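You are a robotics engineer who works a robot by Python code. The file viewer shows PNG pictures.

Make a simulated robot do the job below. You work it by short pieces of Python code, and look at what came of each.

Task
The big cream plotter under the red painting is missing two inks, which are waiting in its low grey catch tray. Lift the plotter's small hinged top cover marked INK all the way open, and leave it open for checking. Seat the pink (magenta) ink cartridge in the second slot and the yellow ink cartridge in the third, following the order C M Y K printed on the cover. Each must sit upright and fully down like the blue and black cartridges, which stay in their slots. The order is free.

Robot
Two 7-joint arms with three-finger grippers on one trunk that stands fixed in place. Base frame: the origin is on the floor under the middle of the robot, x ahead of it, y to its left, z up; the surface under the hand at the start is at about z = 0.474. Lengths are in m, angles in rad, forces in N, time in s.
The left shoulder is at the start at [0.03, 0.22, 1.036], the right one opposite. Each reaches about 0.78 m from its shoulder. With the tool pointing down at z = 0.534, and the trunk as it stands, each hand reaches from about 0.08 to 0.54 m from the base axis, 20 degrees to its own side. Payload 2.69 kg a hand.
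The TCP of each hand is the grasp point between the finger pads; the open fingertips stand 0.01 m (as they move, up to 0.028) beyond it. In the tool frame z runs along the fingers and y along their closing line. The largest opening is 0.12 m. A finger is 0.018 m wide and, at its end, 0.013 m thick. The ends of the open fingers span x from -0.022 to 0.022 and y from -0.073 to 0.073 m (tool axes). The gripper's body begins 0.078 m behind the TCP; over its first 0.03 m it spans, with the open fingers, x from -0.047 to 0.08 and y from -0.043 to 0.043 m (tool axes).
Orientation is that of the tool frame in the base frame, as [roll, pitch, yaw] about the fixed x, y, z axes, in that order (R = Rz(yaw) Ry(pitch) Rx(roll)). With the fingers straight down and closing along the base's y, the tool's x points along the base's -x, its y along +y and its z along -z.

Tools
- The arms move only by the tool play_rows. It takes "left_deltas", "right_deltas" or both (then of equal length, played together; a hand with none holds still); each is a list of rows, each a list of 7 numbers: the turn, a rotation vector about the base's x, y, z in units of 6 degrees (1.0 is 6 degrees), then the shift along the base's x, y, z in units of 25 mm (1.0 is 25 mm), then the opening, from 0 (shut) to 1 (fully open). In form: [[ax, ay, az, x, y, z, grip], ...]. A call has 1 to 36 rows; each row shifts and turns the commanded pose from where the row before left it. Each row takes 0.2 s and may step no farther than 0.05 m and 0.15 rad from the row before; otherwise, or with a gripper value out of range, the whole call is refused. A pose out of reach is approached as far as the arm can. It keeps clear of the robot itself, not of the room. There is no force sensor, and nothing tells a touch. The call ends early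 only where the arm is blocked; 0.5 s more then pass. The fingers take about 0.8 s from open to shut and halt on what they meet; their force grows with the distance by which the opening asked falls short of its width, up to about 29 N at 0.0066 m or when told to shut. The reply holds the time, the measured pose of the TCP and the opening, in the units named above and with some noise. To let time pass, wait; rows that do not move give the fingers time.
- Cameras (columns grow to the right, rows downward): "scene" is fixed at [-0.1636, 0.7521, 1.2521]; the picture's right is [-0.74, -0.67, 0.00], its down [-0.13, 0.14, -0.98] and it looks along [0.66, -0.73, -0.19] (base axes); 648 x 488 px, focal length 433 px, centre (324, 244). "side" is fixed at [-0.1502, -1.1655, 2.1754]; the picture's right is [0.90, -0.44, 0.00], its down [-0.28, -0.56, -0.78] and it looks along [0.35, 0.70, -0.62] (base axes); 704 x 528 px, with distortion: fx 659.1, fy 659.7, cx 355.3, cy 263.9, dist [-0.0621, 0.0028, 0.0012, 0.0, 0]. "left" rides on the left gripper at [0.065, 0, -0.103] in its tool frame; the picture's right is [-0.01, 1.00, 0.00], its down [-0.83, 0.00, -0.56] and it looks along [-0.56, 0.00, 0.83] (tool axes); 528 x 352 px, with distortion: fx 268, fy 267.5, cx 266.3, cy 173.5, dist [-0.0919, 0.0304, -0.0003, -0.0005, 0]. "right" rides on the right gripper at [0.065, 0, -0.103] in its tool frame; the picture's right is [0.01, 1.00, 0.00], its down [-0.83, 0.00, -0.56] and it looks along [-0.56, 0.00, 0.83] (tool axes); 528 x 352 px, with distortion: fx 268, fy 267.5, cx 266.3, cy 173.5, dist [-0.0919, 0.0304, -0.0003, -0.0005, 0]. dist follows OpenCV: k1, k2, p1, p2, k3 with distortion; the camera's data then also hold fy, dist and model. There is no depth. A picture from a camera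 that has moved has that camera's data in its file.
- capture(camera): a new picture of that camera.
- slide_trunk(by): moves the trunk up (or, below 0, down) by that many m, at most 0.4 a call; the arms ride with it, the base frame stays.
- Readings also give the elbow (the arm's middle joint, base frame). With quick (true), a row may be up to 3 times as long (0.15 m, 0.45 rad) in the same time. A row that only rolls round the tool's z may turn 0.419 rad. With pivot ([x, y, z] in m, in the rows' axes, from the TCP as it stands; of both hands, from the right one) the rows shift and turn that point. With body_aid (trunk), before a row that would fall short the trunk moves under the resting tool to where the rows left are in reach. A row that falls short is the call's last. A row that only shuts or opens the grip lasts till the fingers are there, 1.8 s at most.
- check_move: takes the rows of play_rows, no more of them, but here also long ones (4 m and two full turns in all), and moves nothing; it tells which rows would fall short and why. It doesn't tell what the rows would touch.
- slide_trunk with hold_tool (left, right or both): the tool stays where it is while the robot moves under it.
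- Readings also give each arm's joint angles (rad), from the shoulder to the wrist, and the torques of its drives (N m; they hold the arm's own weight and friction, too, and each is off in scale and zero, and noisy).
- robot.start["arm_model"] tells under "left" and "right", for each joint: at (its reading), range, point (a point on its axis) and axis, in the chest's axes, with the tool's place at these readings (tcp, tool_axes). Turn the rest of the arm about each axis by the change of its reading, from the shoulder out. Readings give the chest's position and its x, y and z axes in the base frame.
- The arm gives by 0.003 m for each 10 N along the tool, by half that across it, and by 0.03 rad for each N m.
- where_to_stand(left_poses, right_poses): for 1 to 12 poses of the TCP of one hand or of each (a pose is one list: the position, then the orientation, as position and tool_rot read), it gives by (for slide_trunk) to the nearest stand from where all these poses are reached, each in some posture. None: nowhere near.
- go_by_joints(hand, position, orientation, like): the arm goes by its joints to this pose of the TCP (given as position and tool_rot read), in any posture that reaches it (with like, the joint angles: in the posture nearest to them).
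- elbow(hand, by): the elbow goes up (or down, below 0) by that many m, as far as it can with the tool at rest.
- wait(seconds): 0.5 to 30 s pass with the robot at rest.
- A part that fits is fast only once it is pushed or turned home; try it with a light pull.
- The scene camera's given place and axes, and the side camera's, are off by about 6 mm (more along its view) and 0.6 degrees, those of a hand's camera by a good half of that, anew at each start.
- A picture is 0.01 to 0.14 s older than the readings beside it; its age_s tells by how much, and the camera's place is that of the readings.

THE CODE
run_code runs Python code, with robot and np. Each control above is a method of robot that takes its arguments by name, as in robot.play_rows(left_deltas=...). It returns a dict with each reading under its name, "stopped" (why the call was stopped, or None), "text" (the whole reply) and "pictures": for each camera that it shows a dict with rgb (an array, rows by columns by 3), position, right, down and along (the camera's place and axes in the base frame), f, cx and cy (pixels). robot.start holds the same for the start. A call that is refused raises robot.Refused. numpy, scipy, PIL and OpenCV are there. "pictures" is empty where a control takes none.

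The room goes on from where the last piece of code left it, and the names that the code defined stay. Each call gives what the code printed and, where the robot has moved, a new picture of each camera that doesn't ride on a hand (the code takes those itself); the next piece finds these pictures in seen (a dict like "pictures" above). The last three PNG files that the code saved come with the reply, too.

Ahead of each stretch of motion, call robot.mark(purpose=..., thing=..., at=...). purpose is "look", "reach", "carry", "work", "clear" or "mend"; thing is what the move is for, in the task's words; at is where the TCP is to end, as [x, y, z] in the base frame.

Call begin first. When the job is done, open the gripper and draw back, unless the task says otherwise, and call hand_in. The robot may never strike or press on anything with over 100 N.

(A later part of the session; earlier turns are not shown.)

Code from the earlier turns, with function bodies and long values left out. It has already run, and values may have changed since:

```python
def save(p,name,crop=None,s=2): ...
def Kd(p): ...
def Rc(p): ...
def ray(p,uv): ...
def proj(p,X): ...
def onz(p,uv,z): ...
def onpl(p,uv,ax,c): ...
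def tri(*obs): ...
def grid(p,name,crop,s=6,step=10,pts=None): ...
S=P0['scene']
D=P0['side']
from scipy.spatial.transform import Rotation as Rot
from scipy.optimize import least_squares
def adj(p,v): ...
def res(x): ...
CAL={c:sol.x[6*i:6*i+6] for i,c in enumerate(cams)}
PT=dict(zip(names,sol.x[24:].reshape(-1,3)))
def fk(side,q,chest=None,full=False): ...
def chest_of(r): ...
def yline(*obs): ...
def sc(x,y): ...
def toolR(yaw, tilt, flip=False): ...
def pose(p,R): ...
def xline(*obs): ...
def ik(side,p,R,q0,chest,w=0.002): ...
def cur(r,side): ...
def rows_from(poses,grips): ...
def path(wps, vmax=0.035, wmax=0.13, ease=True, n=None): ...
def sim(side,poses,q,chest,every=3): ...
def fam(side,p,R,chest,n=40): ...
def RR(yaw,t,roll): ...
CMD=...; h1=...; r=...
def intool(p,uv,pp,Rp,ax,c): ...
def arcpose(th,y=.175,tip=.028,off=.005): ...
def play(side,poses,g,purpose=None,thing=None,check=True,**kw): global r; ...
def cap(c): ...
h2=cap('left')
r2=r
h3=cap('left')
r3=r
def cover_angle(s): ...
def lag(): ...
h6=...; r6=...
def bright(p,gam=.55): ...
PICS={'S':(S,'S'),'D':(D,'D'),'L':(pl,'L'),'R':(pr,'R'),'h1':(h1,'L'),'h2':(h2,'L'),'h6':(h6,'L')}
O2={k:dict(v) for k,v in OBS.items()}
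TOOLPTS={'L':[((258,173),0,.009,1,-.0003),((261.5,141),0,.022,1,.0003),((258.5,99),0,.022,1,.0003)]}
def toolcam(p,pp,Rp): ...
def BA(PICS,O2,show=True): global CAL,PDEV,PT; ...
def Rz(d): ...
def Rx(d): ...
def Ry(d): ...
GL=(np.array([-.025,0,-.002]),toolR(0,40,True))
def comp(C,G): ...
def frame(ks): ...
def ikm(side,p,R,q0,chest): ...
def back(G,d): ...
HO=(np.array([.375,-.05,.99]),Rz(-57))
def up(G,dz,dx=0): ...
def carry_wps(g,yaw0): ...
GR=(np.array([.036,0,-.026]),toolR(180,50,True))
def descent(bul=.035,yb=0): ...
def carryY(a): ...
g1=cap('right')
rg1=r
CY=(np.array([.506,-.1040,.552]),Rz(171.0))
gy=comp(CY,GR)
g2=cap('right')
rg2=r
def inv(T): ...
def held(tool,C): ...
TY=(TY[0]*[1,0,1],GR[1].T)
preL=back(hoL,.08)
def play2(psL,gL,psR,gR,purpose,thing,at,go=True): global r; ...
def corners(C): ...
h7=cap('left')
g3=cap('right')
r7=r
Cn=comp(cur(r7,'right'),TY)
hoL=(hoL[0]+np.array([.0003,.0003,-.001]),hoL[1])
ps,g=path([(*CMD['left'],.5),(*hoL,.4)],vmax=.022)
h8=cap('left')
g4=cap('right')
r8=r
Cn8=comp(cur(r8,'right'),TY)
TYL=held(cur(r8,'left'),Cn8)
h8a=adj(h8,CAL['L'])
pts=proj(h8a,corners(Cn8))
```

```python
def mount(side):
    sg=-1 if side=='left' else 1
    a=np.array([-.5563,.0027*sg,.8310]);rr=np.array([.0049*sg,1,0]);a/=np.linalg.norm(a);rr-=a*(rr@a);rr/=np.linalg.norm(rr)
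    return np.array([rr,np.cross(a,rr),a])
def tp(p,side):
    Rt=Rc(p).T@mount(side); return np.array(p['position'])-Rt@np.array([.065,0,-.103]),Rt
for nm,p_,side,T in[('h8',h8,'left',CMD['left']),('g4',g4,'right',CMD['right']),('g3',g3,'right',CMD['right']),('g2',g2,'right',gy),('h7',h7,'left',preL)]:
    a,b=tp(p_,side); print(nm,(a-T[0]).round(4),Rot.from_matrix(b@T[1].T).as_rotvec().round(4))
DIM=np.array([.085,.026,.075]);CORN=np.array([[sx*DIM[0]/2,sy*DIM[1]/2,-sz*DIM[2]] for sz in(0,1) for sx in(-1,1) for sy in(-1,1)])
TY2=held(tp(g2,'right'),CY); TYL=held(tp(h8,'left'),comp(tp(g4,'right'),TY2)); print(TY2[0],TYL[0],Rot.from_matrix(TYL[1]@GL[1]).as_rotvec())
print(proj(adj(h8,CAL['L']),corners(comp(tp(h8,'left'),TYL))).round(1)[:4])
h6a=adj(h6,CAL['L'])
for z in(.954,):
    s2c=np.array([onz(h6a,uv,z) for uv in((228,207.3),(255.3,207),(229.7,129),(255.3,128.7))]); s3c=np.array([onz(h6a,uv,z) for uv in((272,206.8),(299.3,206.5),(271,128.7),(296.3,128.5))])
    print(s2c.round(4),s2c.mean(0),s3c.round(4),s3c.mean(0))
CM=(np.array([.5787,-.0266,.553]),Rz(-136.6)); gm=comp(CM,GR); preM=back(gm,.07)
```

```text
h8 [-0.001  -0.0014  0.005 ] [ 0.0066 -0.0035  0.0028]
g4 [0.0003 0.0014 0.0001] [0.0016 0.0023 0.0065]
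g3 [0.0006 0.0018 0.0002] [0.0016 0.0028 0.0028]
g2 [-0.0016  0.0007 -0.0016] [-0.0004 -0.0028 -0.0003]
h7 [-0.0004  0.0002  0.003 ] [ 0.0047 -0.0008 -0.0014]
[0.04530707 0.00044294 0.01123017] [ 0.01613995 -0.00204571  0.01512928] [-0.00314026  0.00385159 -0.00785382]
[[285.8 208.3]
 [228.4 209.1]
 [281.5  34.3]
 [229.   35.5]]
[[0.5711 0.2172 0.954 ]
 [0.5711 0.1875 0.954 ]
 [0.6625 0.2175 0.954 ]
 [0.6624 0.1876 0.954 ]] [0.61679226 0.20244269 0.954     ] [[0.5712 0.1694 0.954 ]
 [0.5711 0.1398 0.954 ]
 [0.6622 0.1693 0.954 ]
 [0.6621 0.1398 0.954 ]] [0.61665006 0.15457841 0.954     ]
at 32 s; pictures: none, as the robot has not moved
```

```python
for side in('left','right'):
    L_=[cap(side) for i in range(4)]
    for p in L_: print(side,p['position'],p['along'],p['right'])
print(h8['position'],g4['position'])
```

```text
left [ 0.3518 -0.0175  1.1142] [ 0.0648 -0.0824 -0.9945] [-0.8391 -0.5438 -0.0096]
left [ 0.3518 -0.0175  1.1142] [ 0.0648 -0.0824 -0.9945] [-0.8391 -0.5438 -0.0096]
left [ 0.3518 -0.0175  1.1142] [ 0.0648 -0.0824 -0.9945] [-0.8391 -0.5438 -0.0096]
left [ 0.3518 -0.0175  1.1142] [ 0.0648 -0.0824 -0.9945] [-0.8391 -0.5438 -0.0096]
right [ 0.416  -0.1107  1.0805] [-0.1534  0.236  -0.9596] [0.8334 0.5527 0.0027]
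right [ 0.416  -0.1107  1.0805] [-0.1534  0.236  -0.9596] [0.8334 0.5527 0.0027]
right [ 0.416  -0.1107  1.0805] [-0.1534  0.236  -0.9596] [0.8334 0.5527 0.0027]
right [ 0.416  -0.1107  1.0805] [-0.1534  0.236  -0.9596] [0.8334 0.5527 0.0027]
[ 0.3518 -0.0175  1.1142] [ 0.416  -0.1107  1.0805]
at 32 s; pictures: none, as the robot has not moved
```

```python
MP={'left':np.array([.066,.0002,-.104]),'right':np.array([.0644,.0004,-.1021])}
def tp(p,side):
    Rt=Rc(p).T@mount(side); return np.array(p['position'])-Rt@MP[side],Rt
TY2=held(tp(g2,'right'),CY); TYL=held(tp(h8,'left'),comp(tp(g4,'right'),TY2)); print(TY2[0],TYL[0])
print(proj(adj(h8,CAL['L']),corners(comp(tp(h8,'left'),TYL))).round(1)[:4])
def fit_held(p,far,near,T0,L=.0845):
    pa=adj(p,CAL['L']); T=tp(p,'left')
    def f(x):
        C=comp(T,(T0[0]+x,T0[1])); e=np.array([C[0]+C[1]@[L/2,0,-.001],C[0]+C[1]@[-L/2,0,-.001]])
        return np.r_[((proj(pa,e)-[far,near])/.7).ravel(),x/.002]
    s=least_squares(f,np.zeros(3)); print('fit shift',s.x.round(4),'res',s.fun.round(1)); return (T0[0]+s.x,T0[1])
TYL=fit_held(h8,(259.5,28),(261,201.3),(TYL[0],GL[1].T)); print(TYL[0],'tcp in C',inv(TYL)[0])
SL2=np.array([.6167,.2023,.9998]); SL3=np.array([.6167,.1545,.9998])
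def toolL(c,yaw,T): return comp((np.array(c,float),Rz(yaw)),inv(T))
wL=[CMD['left'],toolL([.378,-.035,1.035],-54,TYL),toolL([.41,.015,1.085],-42,TYL),toolL([.50,.10,1.108],-18,TYL),toolL([.595,.15,1.105],-2,TYL),toolL(SL3+[0,0,.082],0,TYL)]
hoR=CMD['right']
wR=[hoR,back(hoR,.035),(np.array([.405,-.155,.90]),toolR(95,43,True)),(np.array([.41,-.15,.70]),toolR(55,42,True)),preM]
psR,gR=path([(*w,.5) for w in wR],vmax=.035,wmax=.135); n=len(gR)
psL,gL=path([(*w,0) for w in wL],n=n-2); psL=[wL[0]]*2+psL; gL=[0,0]+list(gL)
for T,U in zip(psL[::2],psR[::2]):
    c=corners(comp(T,TYL)); print(T[0].round(3),'max x',c[:,0].max().round(3),'zmin',c[:,2].min().round(3),' R',U[0].round(3),'wrist',(U[0]-.22*U[1][:,2]).round(3))
play2(psL,gL,psR,gR,'carry','yellow ink cartridge',psL[-1][0],go=False)
print(robot.check_move(right_deltas=rows_from(psR+[gm,up(gm,.015)],[.5]*40))['text'])
```

```text
[0.04470707 0.00084294 0.01213017] [ 0.01713995 -0.00184571  0.01412928]
[[285.8 208.3]
 [228.4 209.1]
 [281.5  34.3]
 [229.   35.5]]
fit shift [0.0038 0.002  0.0003] res [-0.   0.3 -0.1 -0.   1.9  1.   0.1]
[0.02094946 0.00014148 0.01440046] tcp in C [-0.02530465  0.00014148 -0.00243466]
[ 0.362 -0.029  0.988] max x 0.41 zmin 0.916  R [ 0.395 -0.081  0.965] wrist [ 0.487 -0.222  1.106]
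[ 0.362 -0.029  0.988] max x 0.41 zmin 0.916  R [ 0.409 -0.113  0.984] wrist [ 0.491 -0.258  1.128]
[ 0.363 -0.017  1.028] max x 0.413 zmin 0.956  R [ 0.406 -0.146  0.938] wrist [ 0.446 -0.298  1.093]
[0.378 0.014 1.069] max x 0.434 zmin 0.997  R [ 0.405 -0.155  0.877] wrist [ 0.404 -0.305  1.038]
[0.407 0.051 1.091] max x 0.47 zmin 1.019  R [ 0.406 -0.154  0.808] wrist [ 0.371 -0.298  0.97 ]
[0.446 0.086 1.103] max x 0.513 zmin 1.03  R [ 0.408 -0.152  0.739] wrist [ 0.342 -0.284  0.902]
[0.49  0.117 1.106] max x 0.559 zmin 1.033  R [ 0.417 -0.146  0.672] wrist [ 0.325 -0.266  0.832]
[0.538 0.141 1.104] max x 0.607 zmin 1.032  R [ 0.454 -0.123  0.62 ] wrist [ 0.347 -0.242  0.771]
[0.585 0.154 1.089] max x 0.653 zmin 1.017  R [ 0.502 -0.095  0.58 ] wrist [ 0.383 -0.211  0.723]
17 every row is in reach
every row is in reach
at 32 s; pictures: scene, side
```

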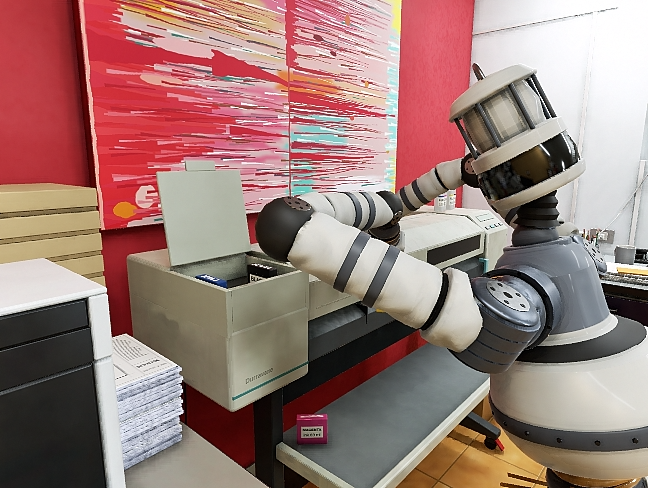

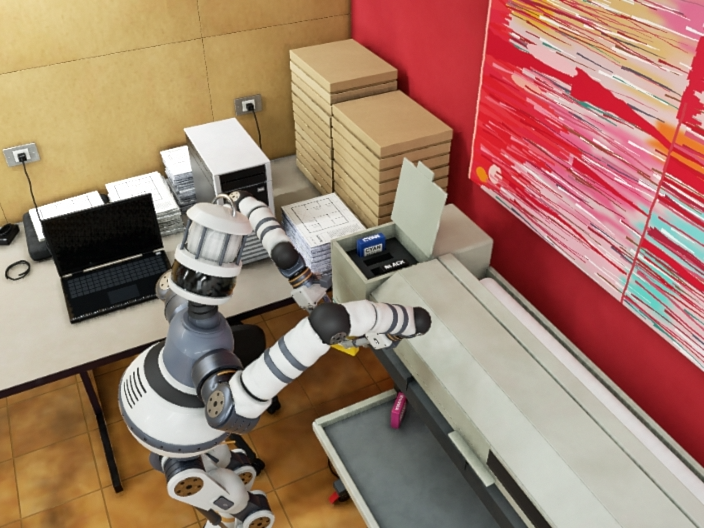

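```python
play('right',[hoR,hoR],[.5],'clear','yellow ink cartridge')
print(r['left_width'])
if r['right_width']>.04 and r['left_width']>.02:
    play2(psL,gL,psR,gR,'carry','yellow ink cartridge',psL[-1][0])
    h9=cap('left');g5=cap('right');r9=r; save(h9,'a.png');save(g5,'b.png')
```

```text
stopped None pos [ 0.3959 -0.0808  0.9658] err [0.0008 0.0001 0.0013] rot err [ 0.005  0.002 -0.001] w 0.0605 
 q [2.663, 0.131, 0.159, 1.403, -2.602, 1.485, -2.262] tq [12.92, 0.66, 1.58, -5.93, 1.01, 0.77, -0.02] elb [0.2507, -0.253, 1.2284]
0.0264
17 every row is in reach
stopped None
left pos [0.5901 0.1546 1.082 ] err [-0.0013 -0.      0.0026] rot err [0.001 0.008 0.   ] w 0.0264 
 q [2.477, 0.483, 1.353, 1.325, -1.587, -1.302, -2.292] tq [15.83, -0.73, 7.02, -2.88, -0.93, 0.86, 0.06] elb [0.2577, 0.3304, 1.186]
right pos [ 0.5118 -0.0873  0.5712] err [-0.0018  0.0009 -0.0008] rot err [-0.001 -0.004  0.003] w 0.0605 
 q [1.183, 0.574, 1.494, 1.276, -2.663, -0.155, -2.473] tq [11.79, 1.21, 5.52, 0.85, -0.11, 0.82, -0.01] elb [0.2278, -0.3582, 0.8693]
at 37 s; pictures: scene, side, a.png, b.png
```

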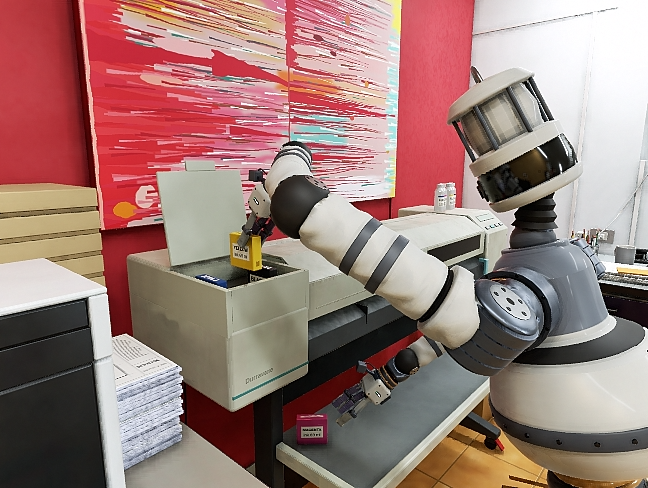

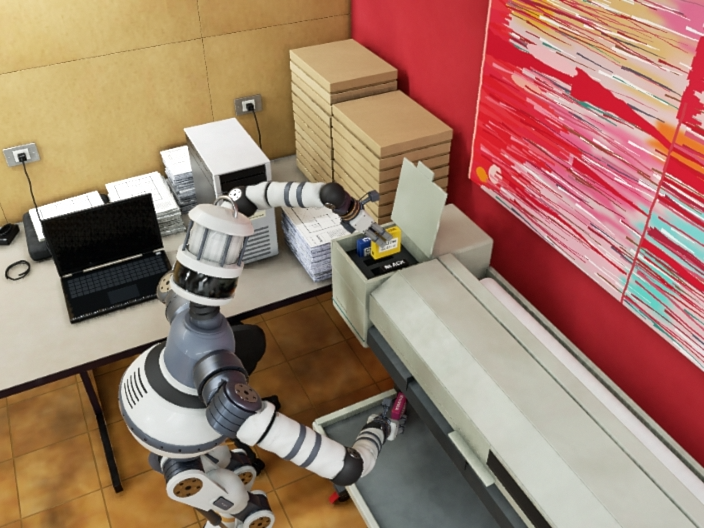

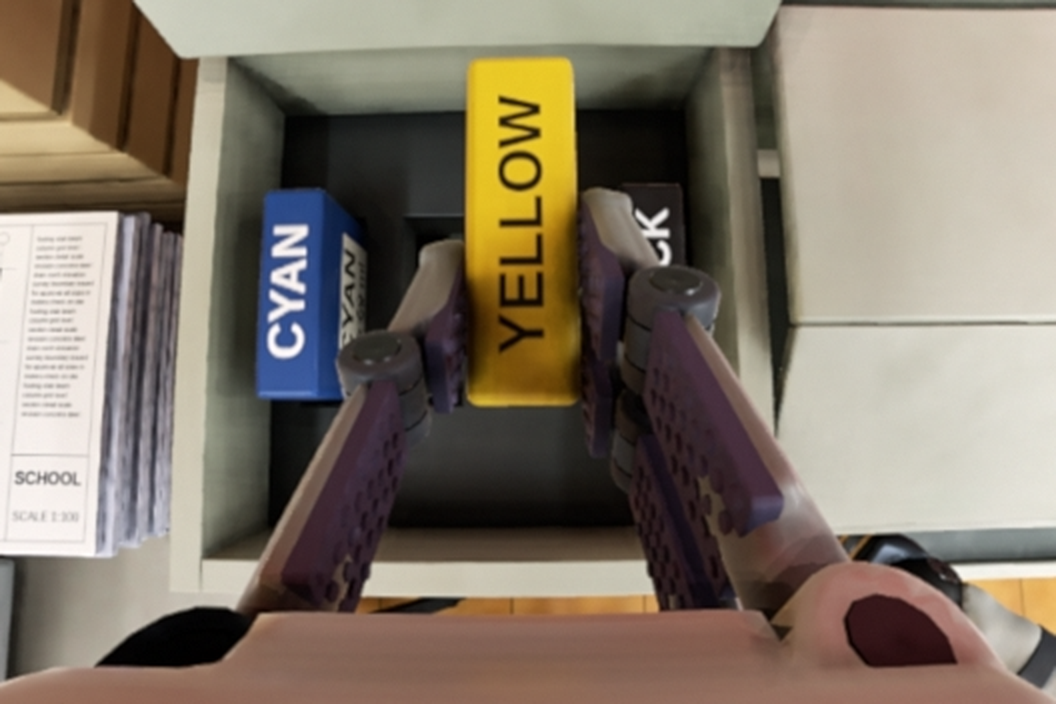

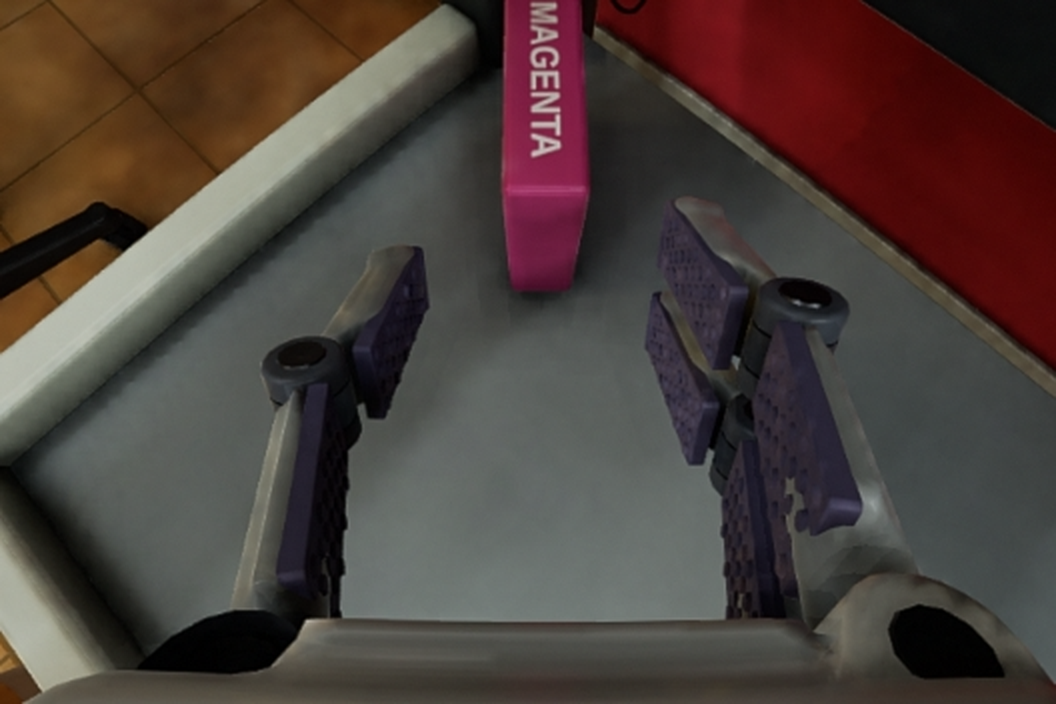

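```python
h9a=adj(h9,CAL['L']); keys=['cyFL','cyFR','cyNL','cyNR','bkFL','s2FL','floorBL','innerFL']
pts=proj(h9a,[PT[k] for k in keys]); print(dict(zip(keys,pts.round(1).tolist())))
Cn9=comp(tp(h9,'left'),TYL); print(Cn9[0],Rot.from_matrix(Cn9[1]).as_euler('xyz',degrees=True))
grid(bright(h9,.6),'a.png',(90,15,370,300),4.2,10,np.r_[pts,proj(h9a,corners(Cn9)[:4])])
s9=cap('scene');d9=cap('side');Sa,Da=adj(S,CAL['S']),adj(D,CAL['D'])
grid(s9,'b.png',(185,215,295,295),10,5,np.r_[proj(Sa,corners(Cn9)),proj(Sa,[PT[k] for k in keys[:5]])])
grid(bright(d9,.7),'c.png',(340,210,425,285),12,5,np.r_[proj(Da,corners(Cn9)),proj(Da,s2c),proj(Da,s3c)])
```

```text
{'cyFL': [130.3, 94.7], 'cyFR': [159.6, 94.8], 'cyNL': [124.6, 199.7], 'cyNR': [156.3, 198.8], 'bkFL': [309.1, 91.9], 's2FL': [199.2, 109.2], 'floorBL': [140.6, 58.7], 'innerFL': [98.6, 280.7]}
[0.61569723 0.15480151 1.08340192] [ 0.12808254  0.33417024 -0.0343237 ]
at 37 s; pictures: a.png, b.png, c.png
```

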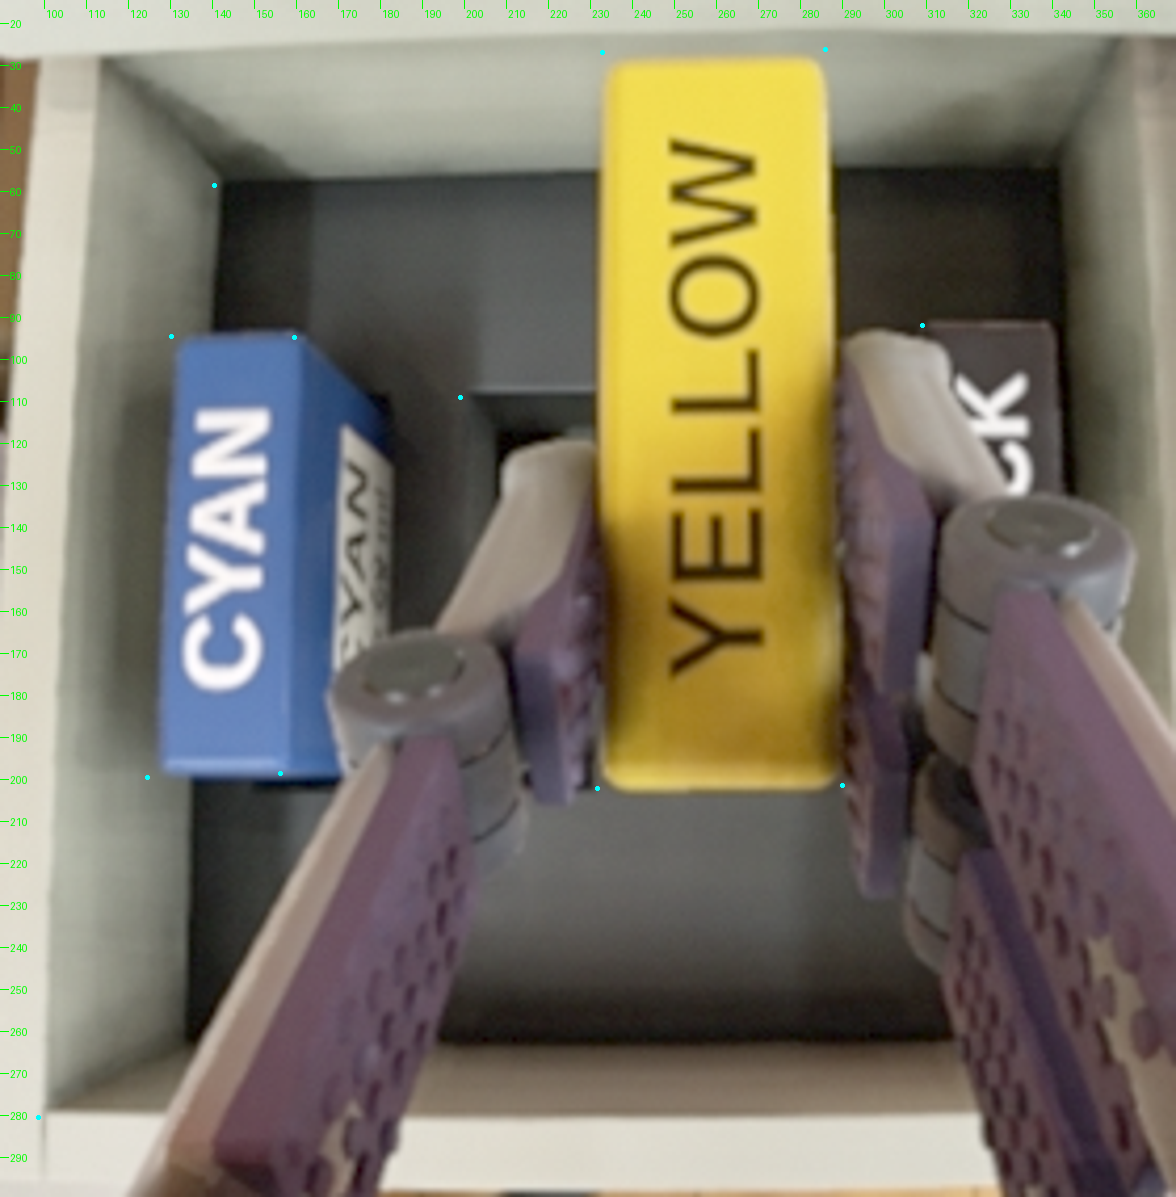

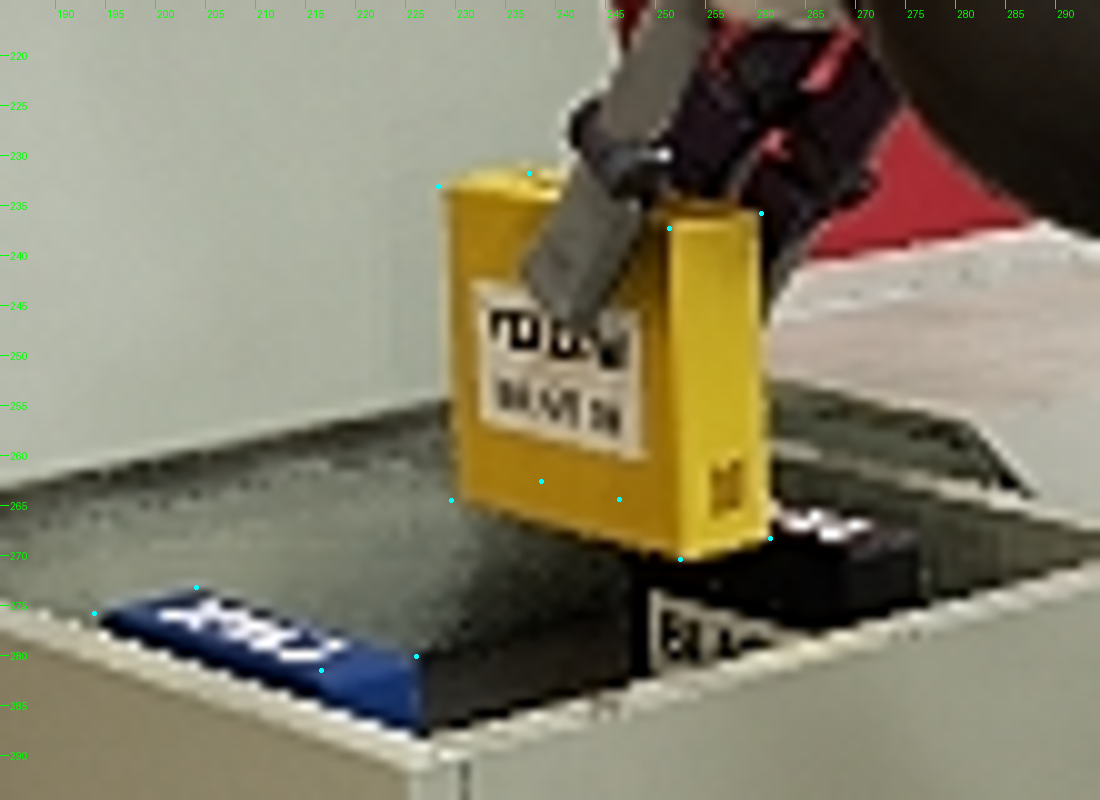

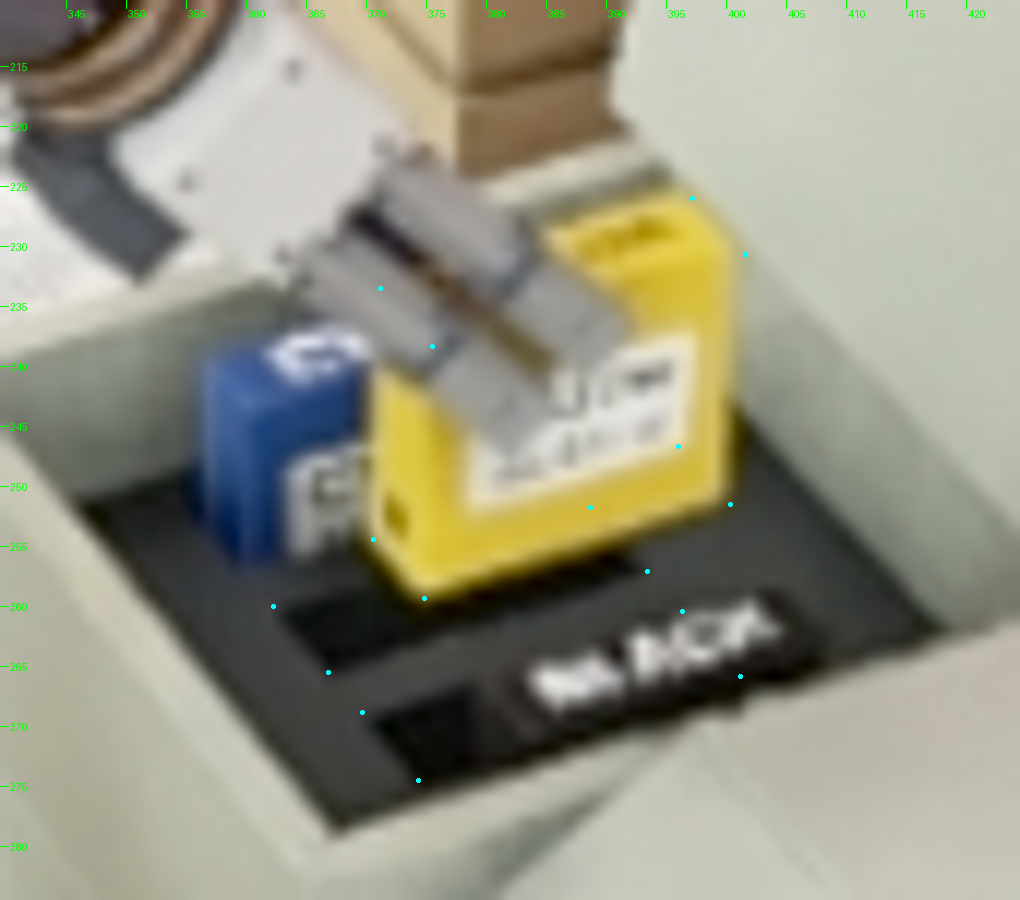

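```python
def relock(p,obs):
    def f(x):
        q=adj(p,CAL['L']+x); return np.r_[((proj(q,[PT[k] for k in obs])-list(obs.values()))/.7).ravel(),x/([.002]*3+[.002]*3)]
    s=least_squares(f,np.zeros(6),x_scale=.001); q=adj(p,s.x); print('cam shift',(q['position']-p['position']).round(4),s.x[3:].round(4),'rms',np.sqrt(np.mean(s.fun[:-6]**2)).round(2)); return q
h9r=relock(h9,dict(cyFL=(132,94.3),cyFR=(161.5,93.7),cyNL=(127.5,199.3),cyNR=(158.5,199),bkFL=(310.5,91.3),s2FL=(201.5,107.8),floorBL=(142,57.5),innerFL=(100,279)))
TYL=fit_held(h9,(259.5,28.5),(261,202.3),TYL)
Cn9=comp(tp(h9r,'left'),TYL); print(Cn9[0],Rot.from_matrix(Cn9[1]).as_euler('xyz',degrees=True))
dlt=SL3-Cn9[0]; print(dlt)
p_,R_=CMD['left']; R_=Ry(-.25)@R_
seatY=(p_+dlt+[.0005,0,0],R_)
ps,g=path([(*CMD['left'],0),(*up(seatY,.055),0),(*up(seatY,.025),0)],vmax=.014)
play('left',ps,g,'carry','yellow ink cartridge')
h10=cap('left');r10=r; save(h10,'a.png'); print(tp(h10,'left')[0]-CMD['left'][0])
d10=cap('side');grid(bright(d10,.7),'c.png',(340,210,425,285),12,5)
```

```text
cam shift [-0.0004  0.0014  0.0002] [0.0009 0.0004 0.0003] rms 0.8
fit shift [-0.0001  0.     -0.0006] res [ 0.   0.  -0.  -0.1 -0.   0.  -0.3]
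[0.61472265 0.15622915 1.08394151] [ 0.14747277  0.38330214 -0.01393185]
[ 0.00197735 -0.00172915 -0.08414151]
stopped None pos [0.5929 0.1518 1.0207] err [-0.001  -0.0011  0.0005] rot err [-0.003  0.005  0.001] w 0.0264 
 q [2.372, 0.534, 1.311, 1.471, -1.705, -1.203, -2.157] tq [15.66, 0.05, 7.48, -2.84, -0.9, 0.76, 0.05] elb [0.2613, 0.3431, 1.1631]
[-0.0028054  -0.00043627 -0.00101973]
at 38 s; pictures: scene, side, a.png, c.png
```

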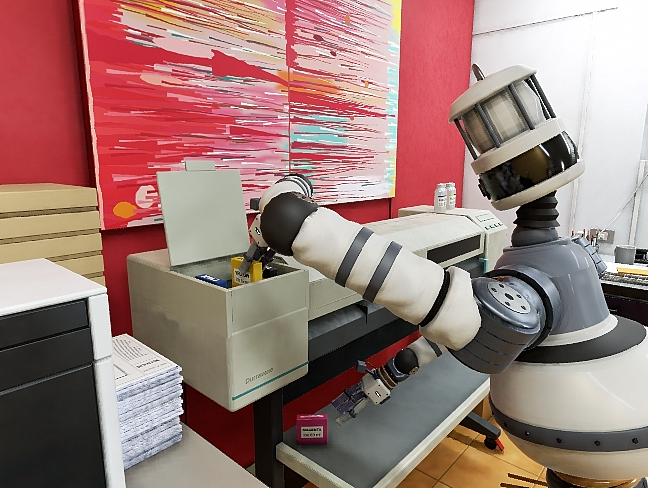

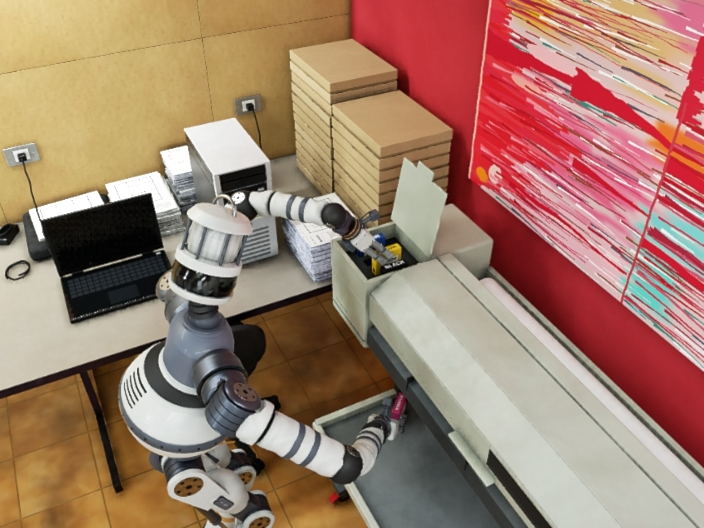

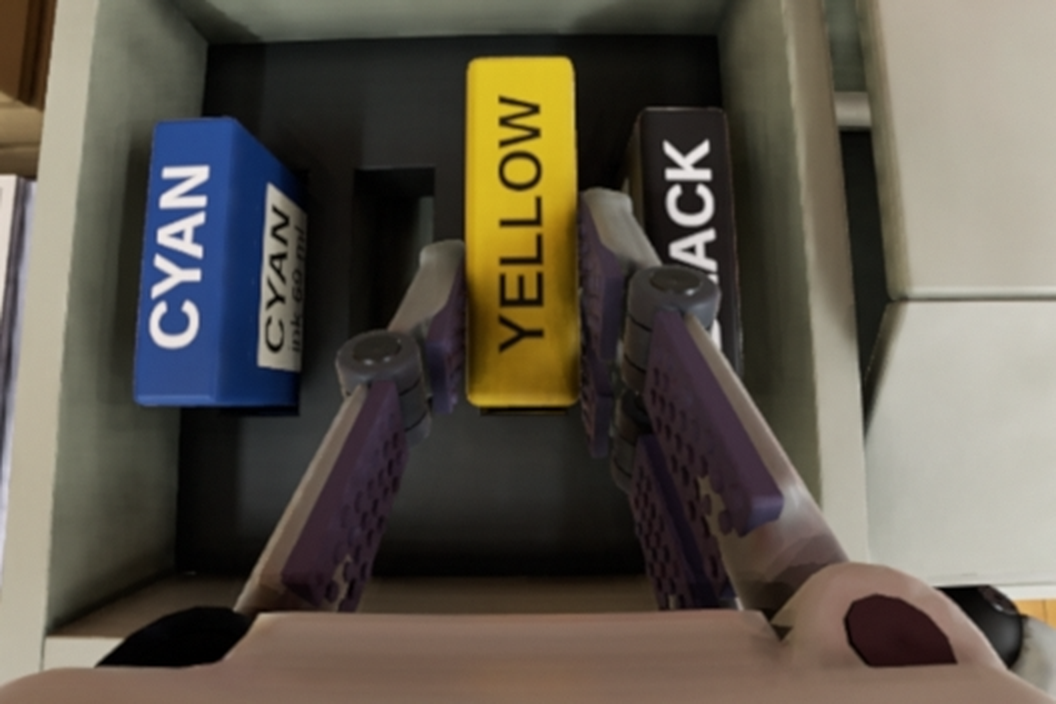

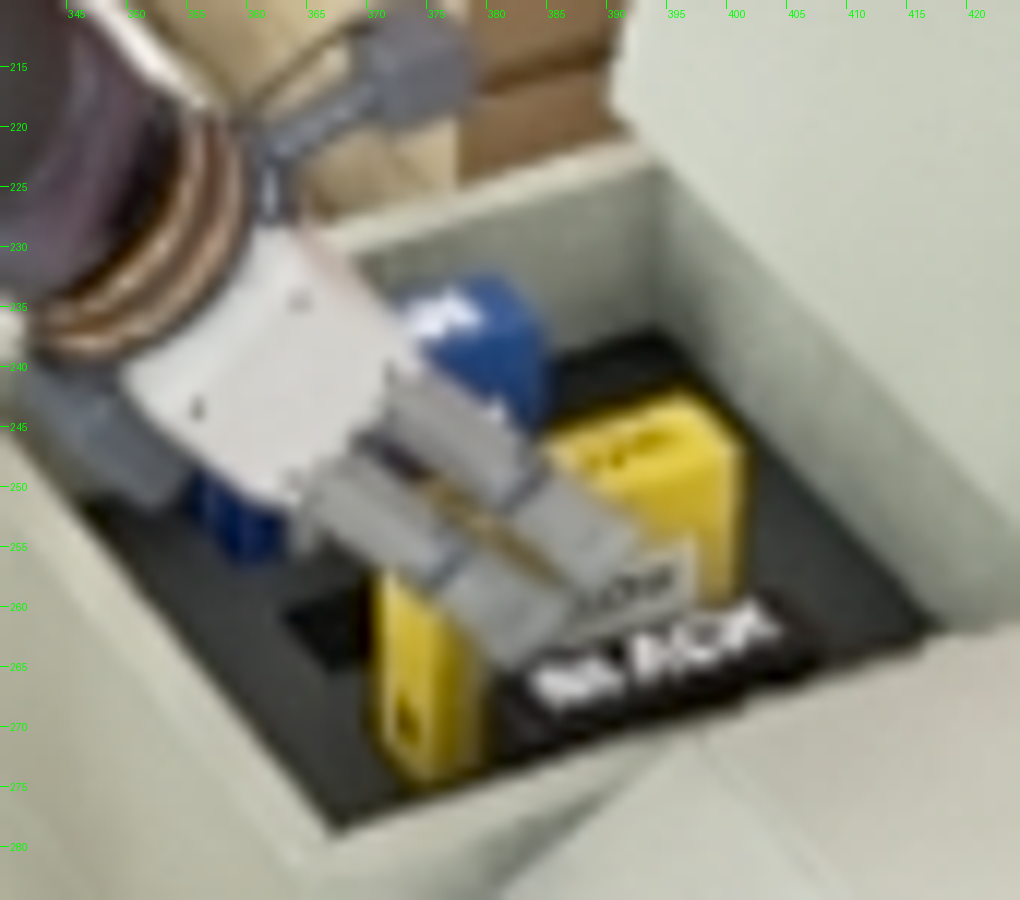

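```python
h10r=relock(h10,dict(cyFL=(77,60),cyFR=(116.5,57.7),cyNL=(66.5,202.5),bkFL=(320,53.5),s2FL=(176.5,84),s2FR=(217,83),floorBL=(104,21.5),s3NL=(240,207)))
Cn10=comp(tp(h10r,'left'),TYL); print(Cn10[0],Rot.from_matrix(Cn10[1]).as_euler('xyz',degrees=True))
d=SL3-Cn10[0]; print(d)
if abs(d[0])<.003 and abs(d[1])<.002 and -.029<d[2]<-.018:
    seatY=(CMD['left'][0]+[d[0]*.5,d[1]*.5,d[2]-.002],CMD['left'][1])
    ps,g=path([(*CMD['left'],0),(*seatY,0)],vmax=.008)
    play('left',ps,g,'carry','yellow ink cartridge')
    h11=cap('left');r11=r; save(h11,'a.png'); print(tp(h11,'left')[0]-CMD['left'][0])
    s11=cap('scene');grid(s11,'b.png',(185,225,295,305),10,5)
```

```text
cam shift [0.0005 0.0005 0.0026] [ 0.0022  0.0006 -0.002 ] rms 1.26
[0.61623034 0.1528739  1.02448858] [-0.02123576  0.13838259 -0.04012923]
[ 0.00046966  0.0016261  -0.02468858]
stopped None pos [0.592  0.1528 0.9969] err [-0.0021 -0.0009  0.0034] rot err [0.001 0.002 0.002] w 0.026 
 q [2.353, 0.552, 1.295, 1.52, -1.749, -1.176, -2.112] tq [13.04, -1.36, 6.04, -2.28, -0.45, 0.58, 0.12] elb [0.2666, 0.3495, 1.1506]
[-0.00157077 -0.00026576  0.00320556]
at 40 s; pictures: scene, side, a.png, b.png
```

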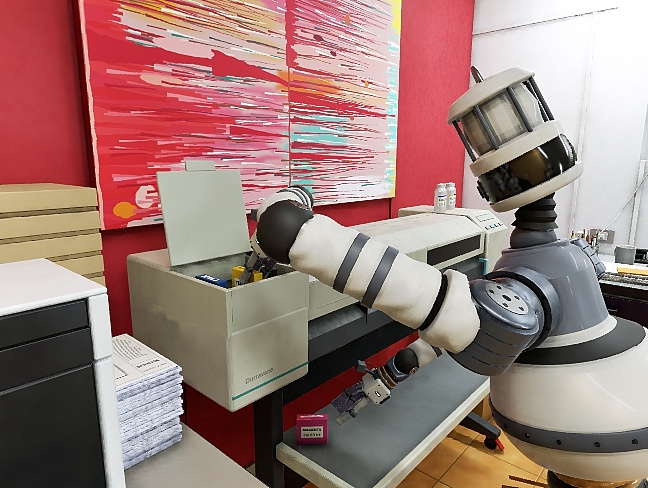

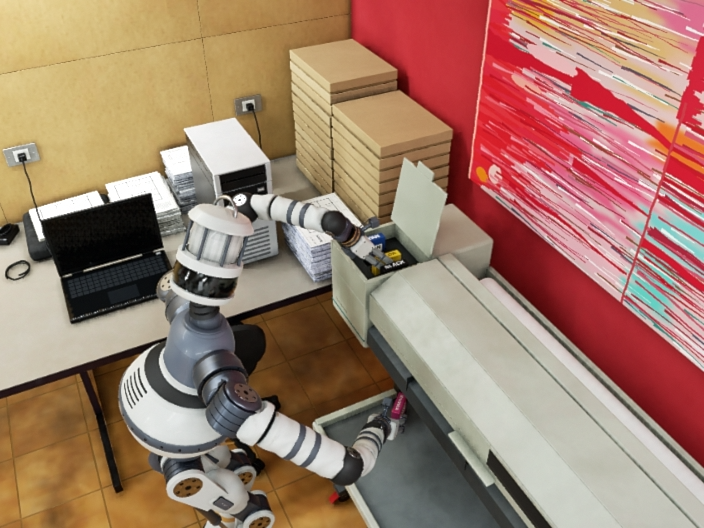

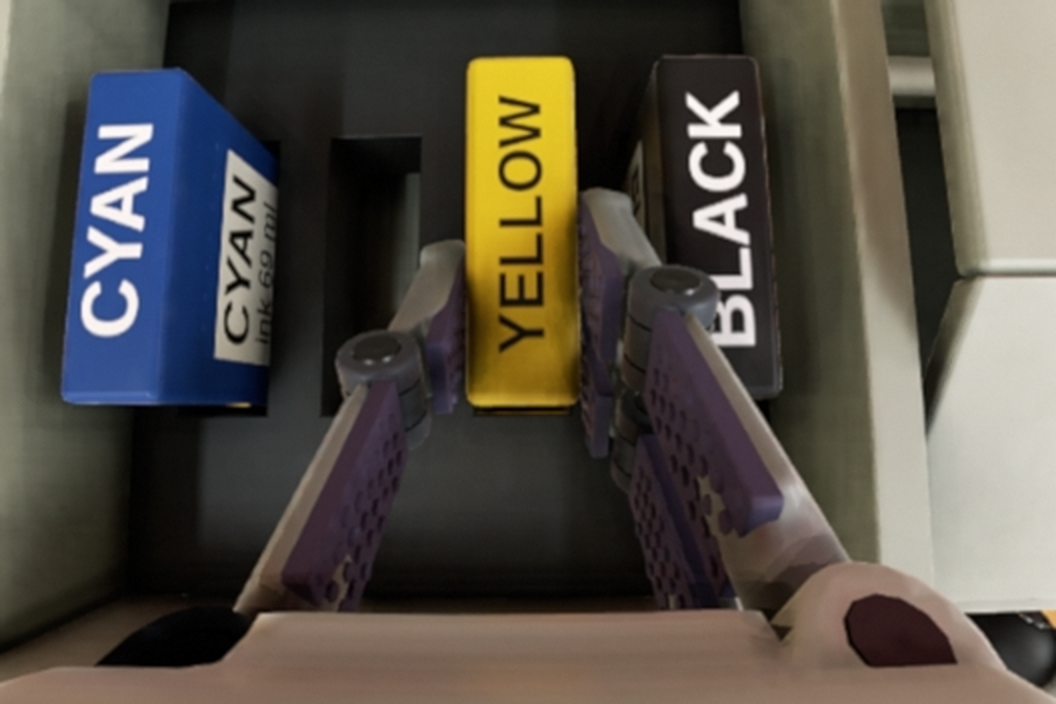

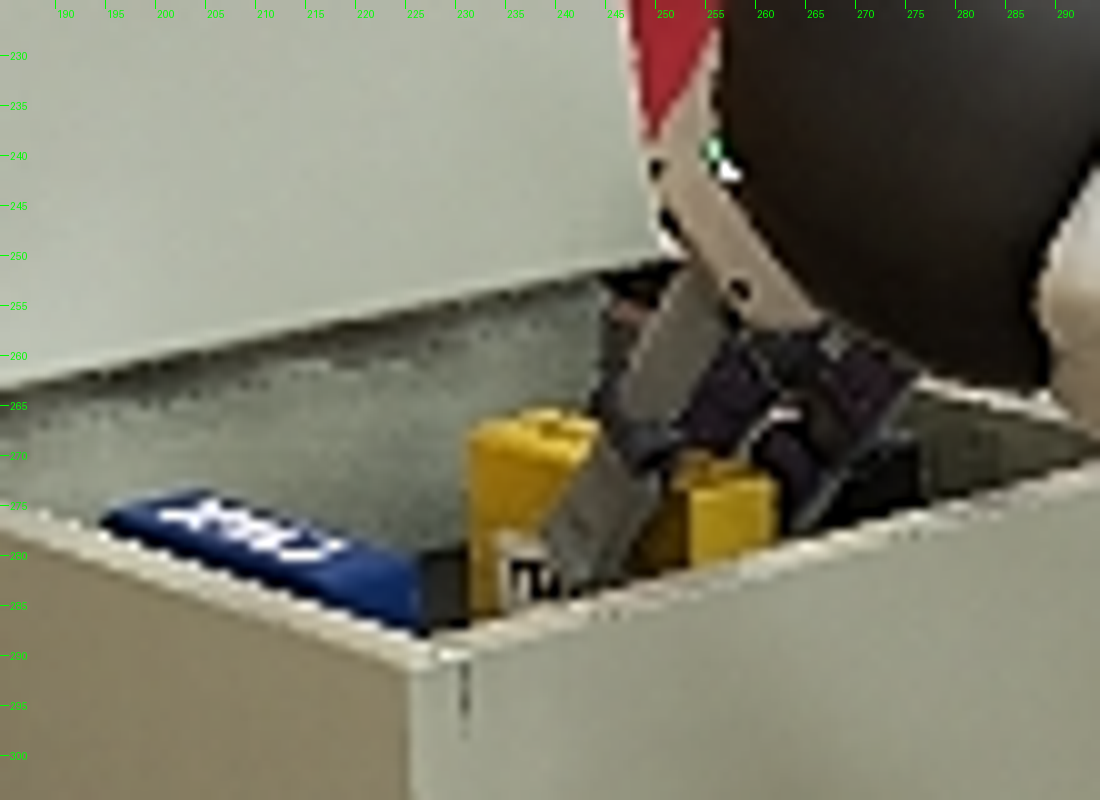

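```python
h11r=relock(h11,dict(cyFL=(46,35.5),cyFR=(91.5,33.5),cyNL=(30,202),bkFL=(328,27.3),bkNR=(391,198),s2FL=(164.5,68.5),s2FR=(210.3,68),s2NL=(159.5,207.5),s3NL=(236,207)))
C11=comp(tp(h11r,'left'),TYL); print(C11[0],Rot.from_matrix(C11[1]).as_euler('xyz',degrees=True))
def slotC(y): return (np.array([.6167,y,.9998]),np.eye(3))
allc=np.vstack([corners(slotC(y))[:4] for y in(.2502,.1545,.1067)])
grid(s11,'b.png',(185,245,295,300),11,5,proj(Sa,allc))
grid(bright(h11,.7),'a.png',(10,10,410,230),3,10,proj(h11r,allc))
```

```text
cam shift [-0.0009 -0.0005  0.001 ] [ 0.0022  0.0015 -0.0009] rms 1.96
[0.61622557 0.15290331 1.00051943] [ 0.16671645  0.00766772 -0.02956993]
at 40 s; pictures: b.png, a.png
```

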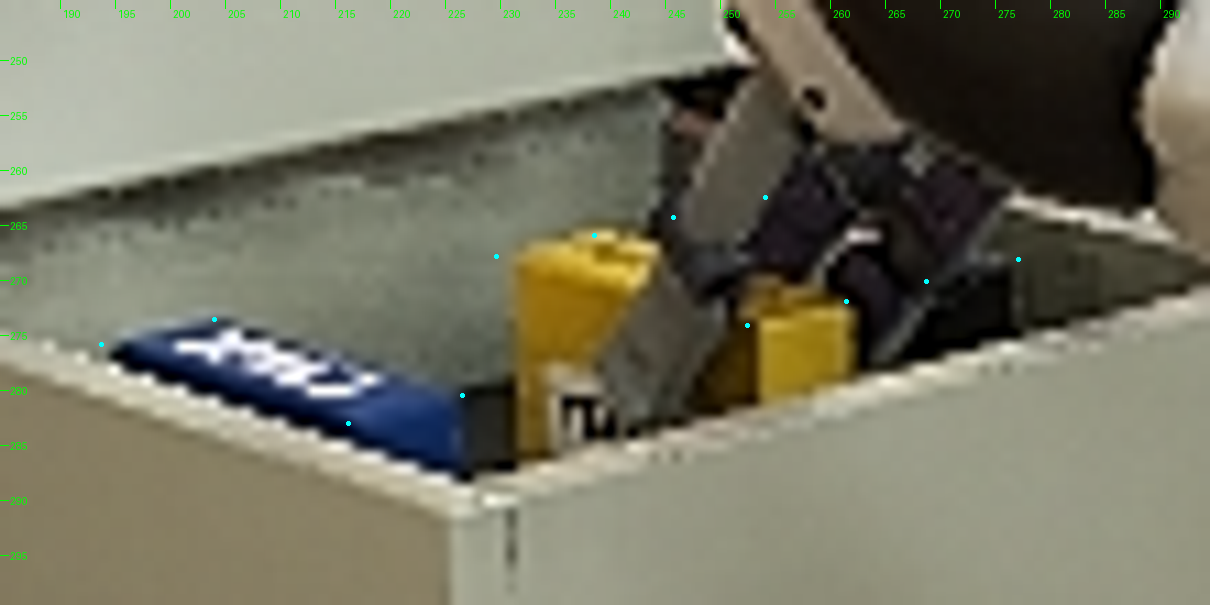

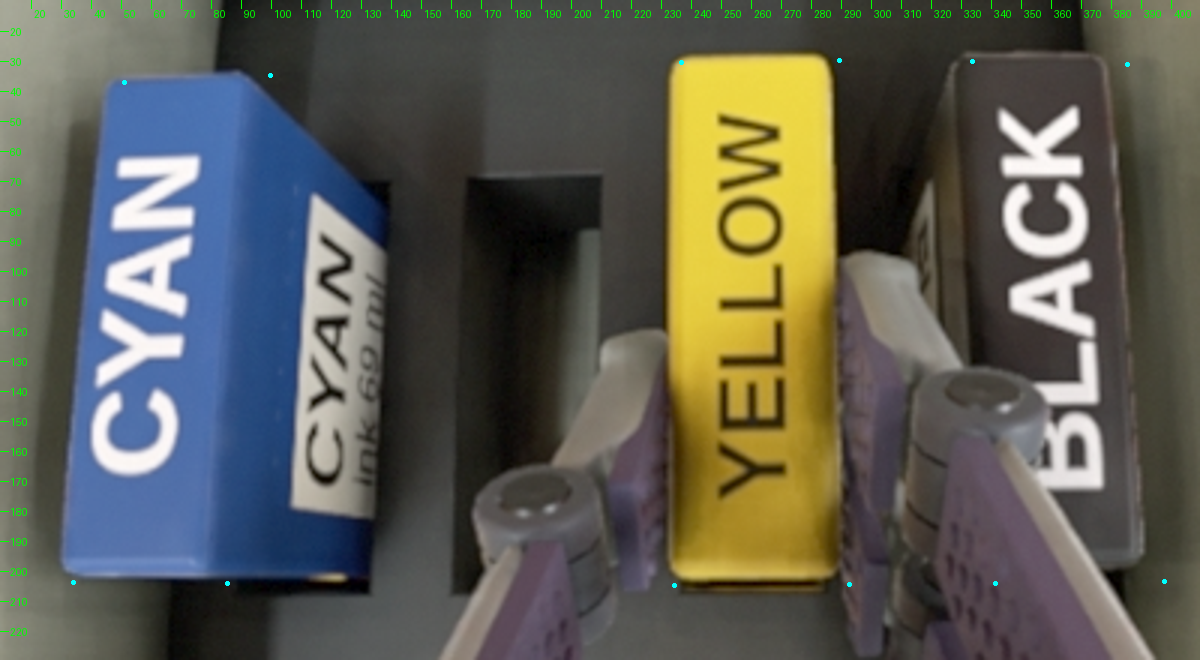

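```python
T=CMD['left']
play('left',[T,T],[.28],'clear','yellow ink cartridge')
ps,g=path([(*T,.28),(T[0]+[-.008,0,.028],T[1],.28),(T[0]+[-.035,0,.085],T[1],.5)],vmax=.025)
play('left',ps,g,'clear','yellow ink cartridge')
h12=cap('left');r12=r; save(h12,'a.png')
g5=cap('right'); grid(bright(g5,.7),'b.png',(230,0,320,160),7,10,proj(adj(g5,CAL['R']),corners(CM)))
```

```text
stopped None pos [0.593  0.1516 0.9953] err [-0.0011 -0.0021  0.0018] rot err [ 0.001  0.006 -0.004] w 0.0335 
 q [2.353, 0.55, 1.292, 1.522, -1.752, -1.175, -2.108] tq [15.18, -0.07, 7.56, -2.76, -0.84, 0.64, 0.04] elb [0.2664, 0.347, 1.1479]
stopped None pos [0.557  0.1543 1.0788] err [-0.0021  0.0006  0.0003] rot err [-0.003  0.    -0.002] w 0.0602 
 q [2.512, 0.569, 1.363, 1.531, -1.614, -1.325, -2.169] tq [14.32, -0.96, 7.02, -3.4, -0.76, 0.62, -0.01] elb [0.2404, 0.3531, 1.1874]
at 42 s; pictures: scene, side, a.png, b.png
```

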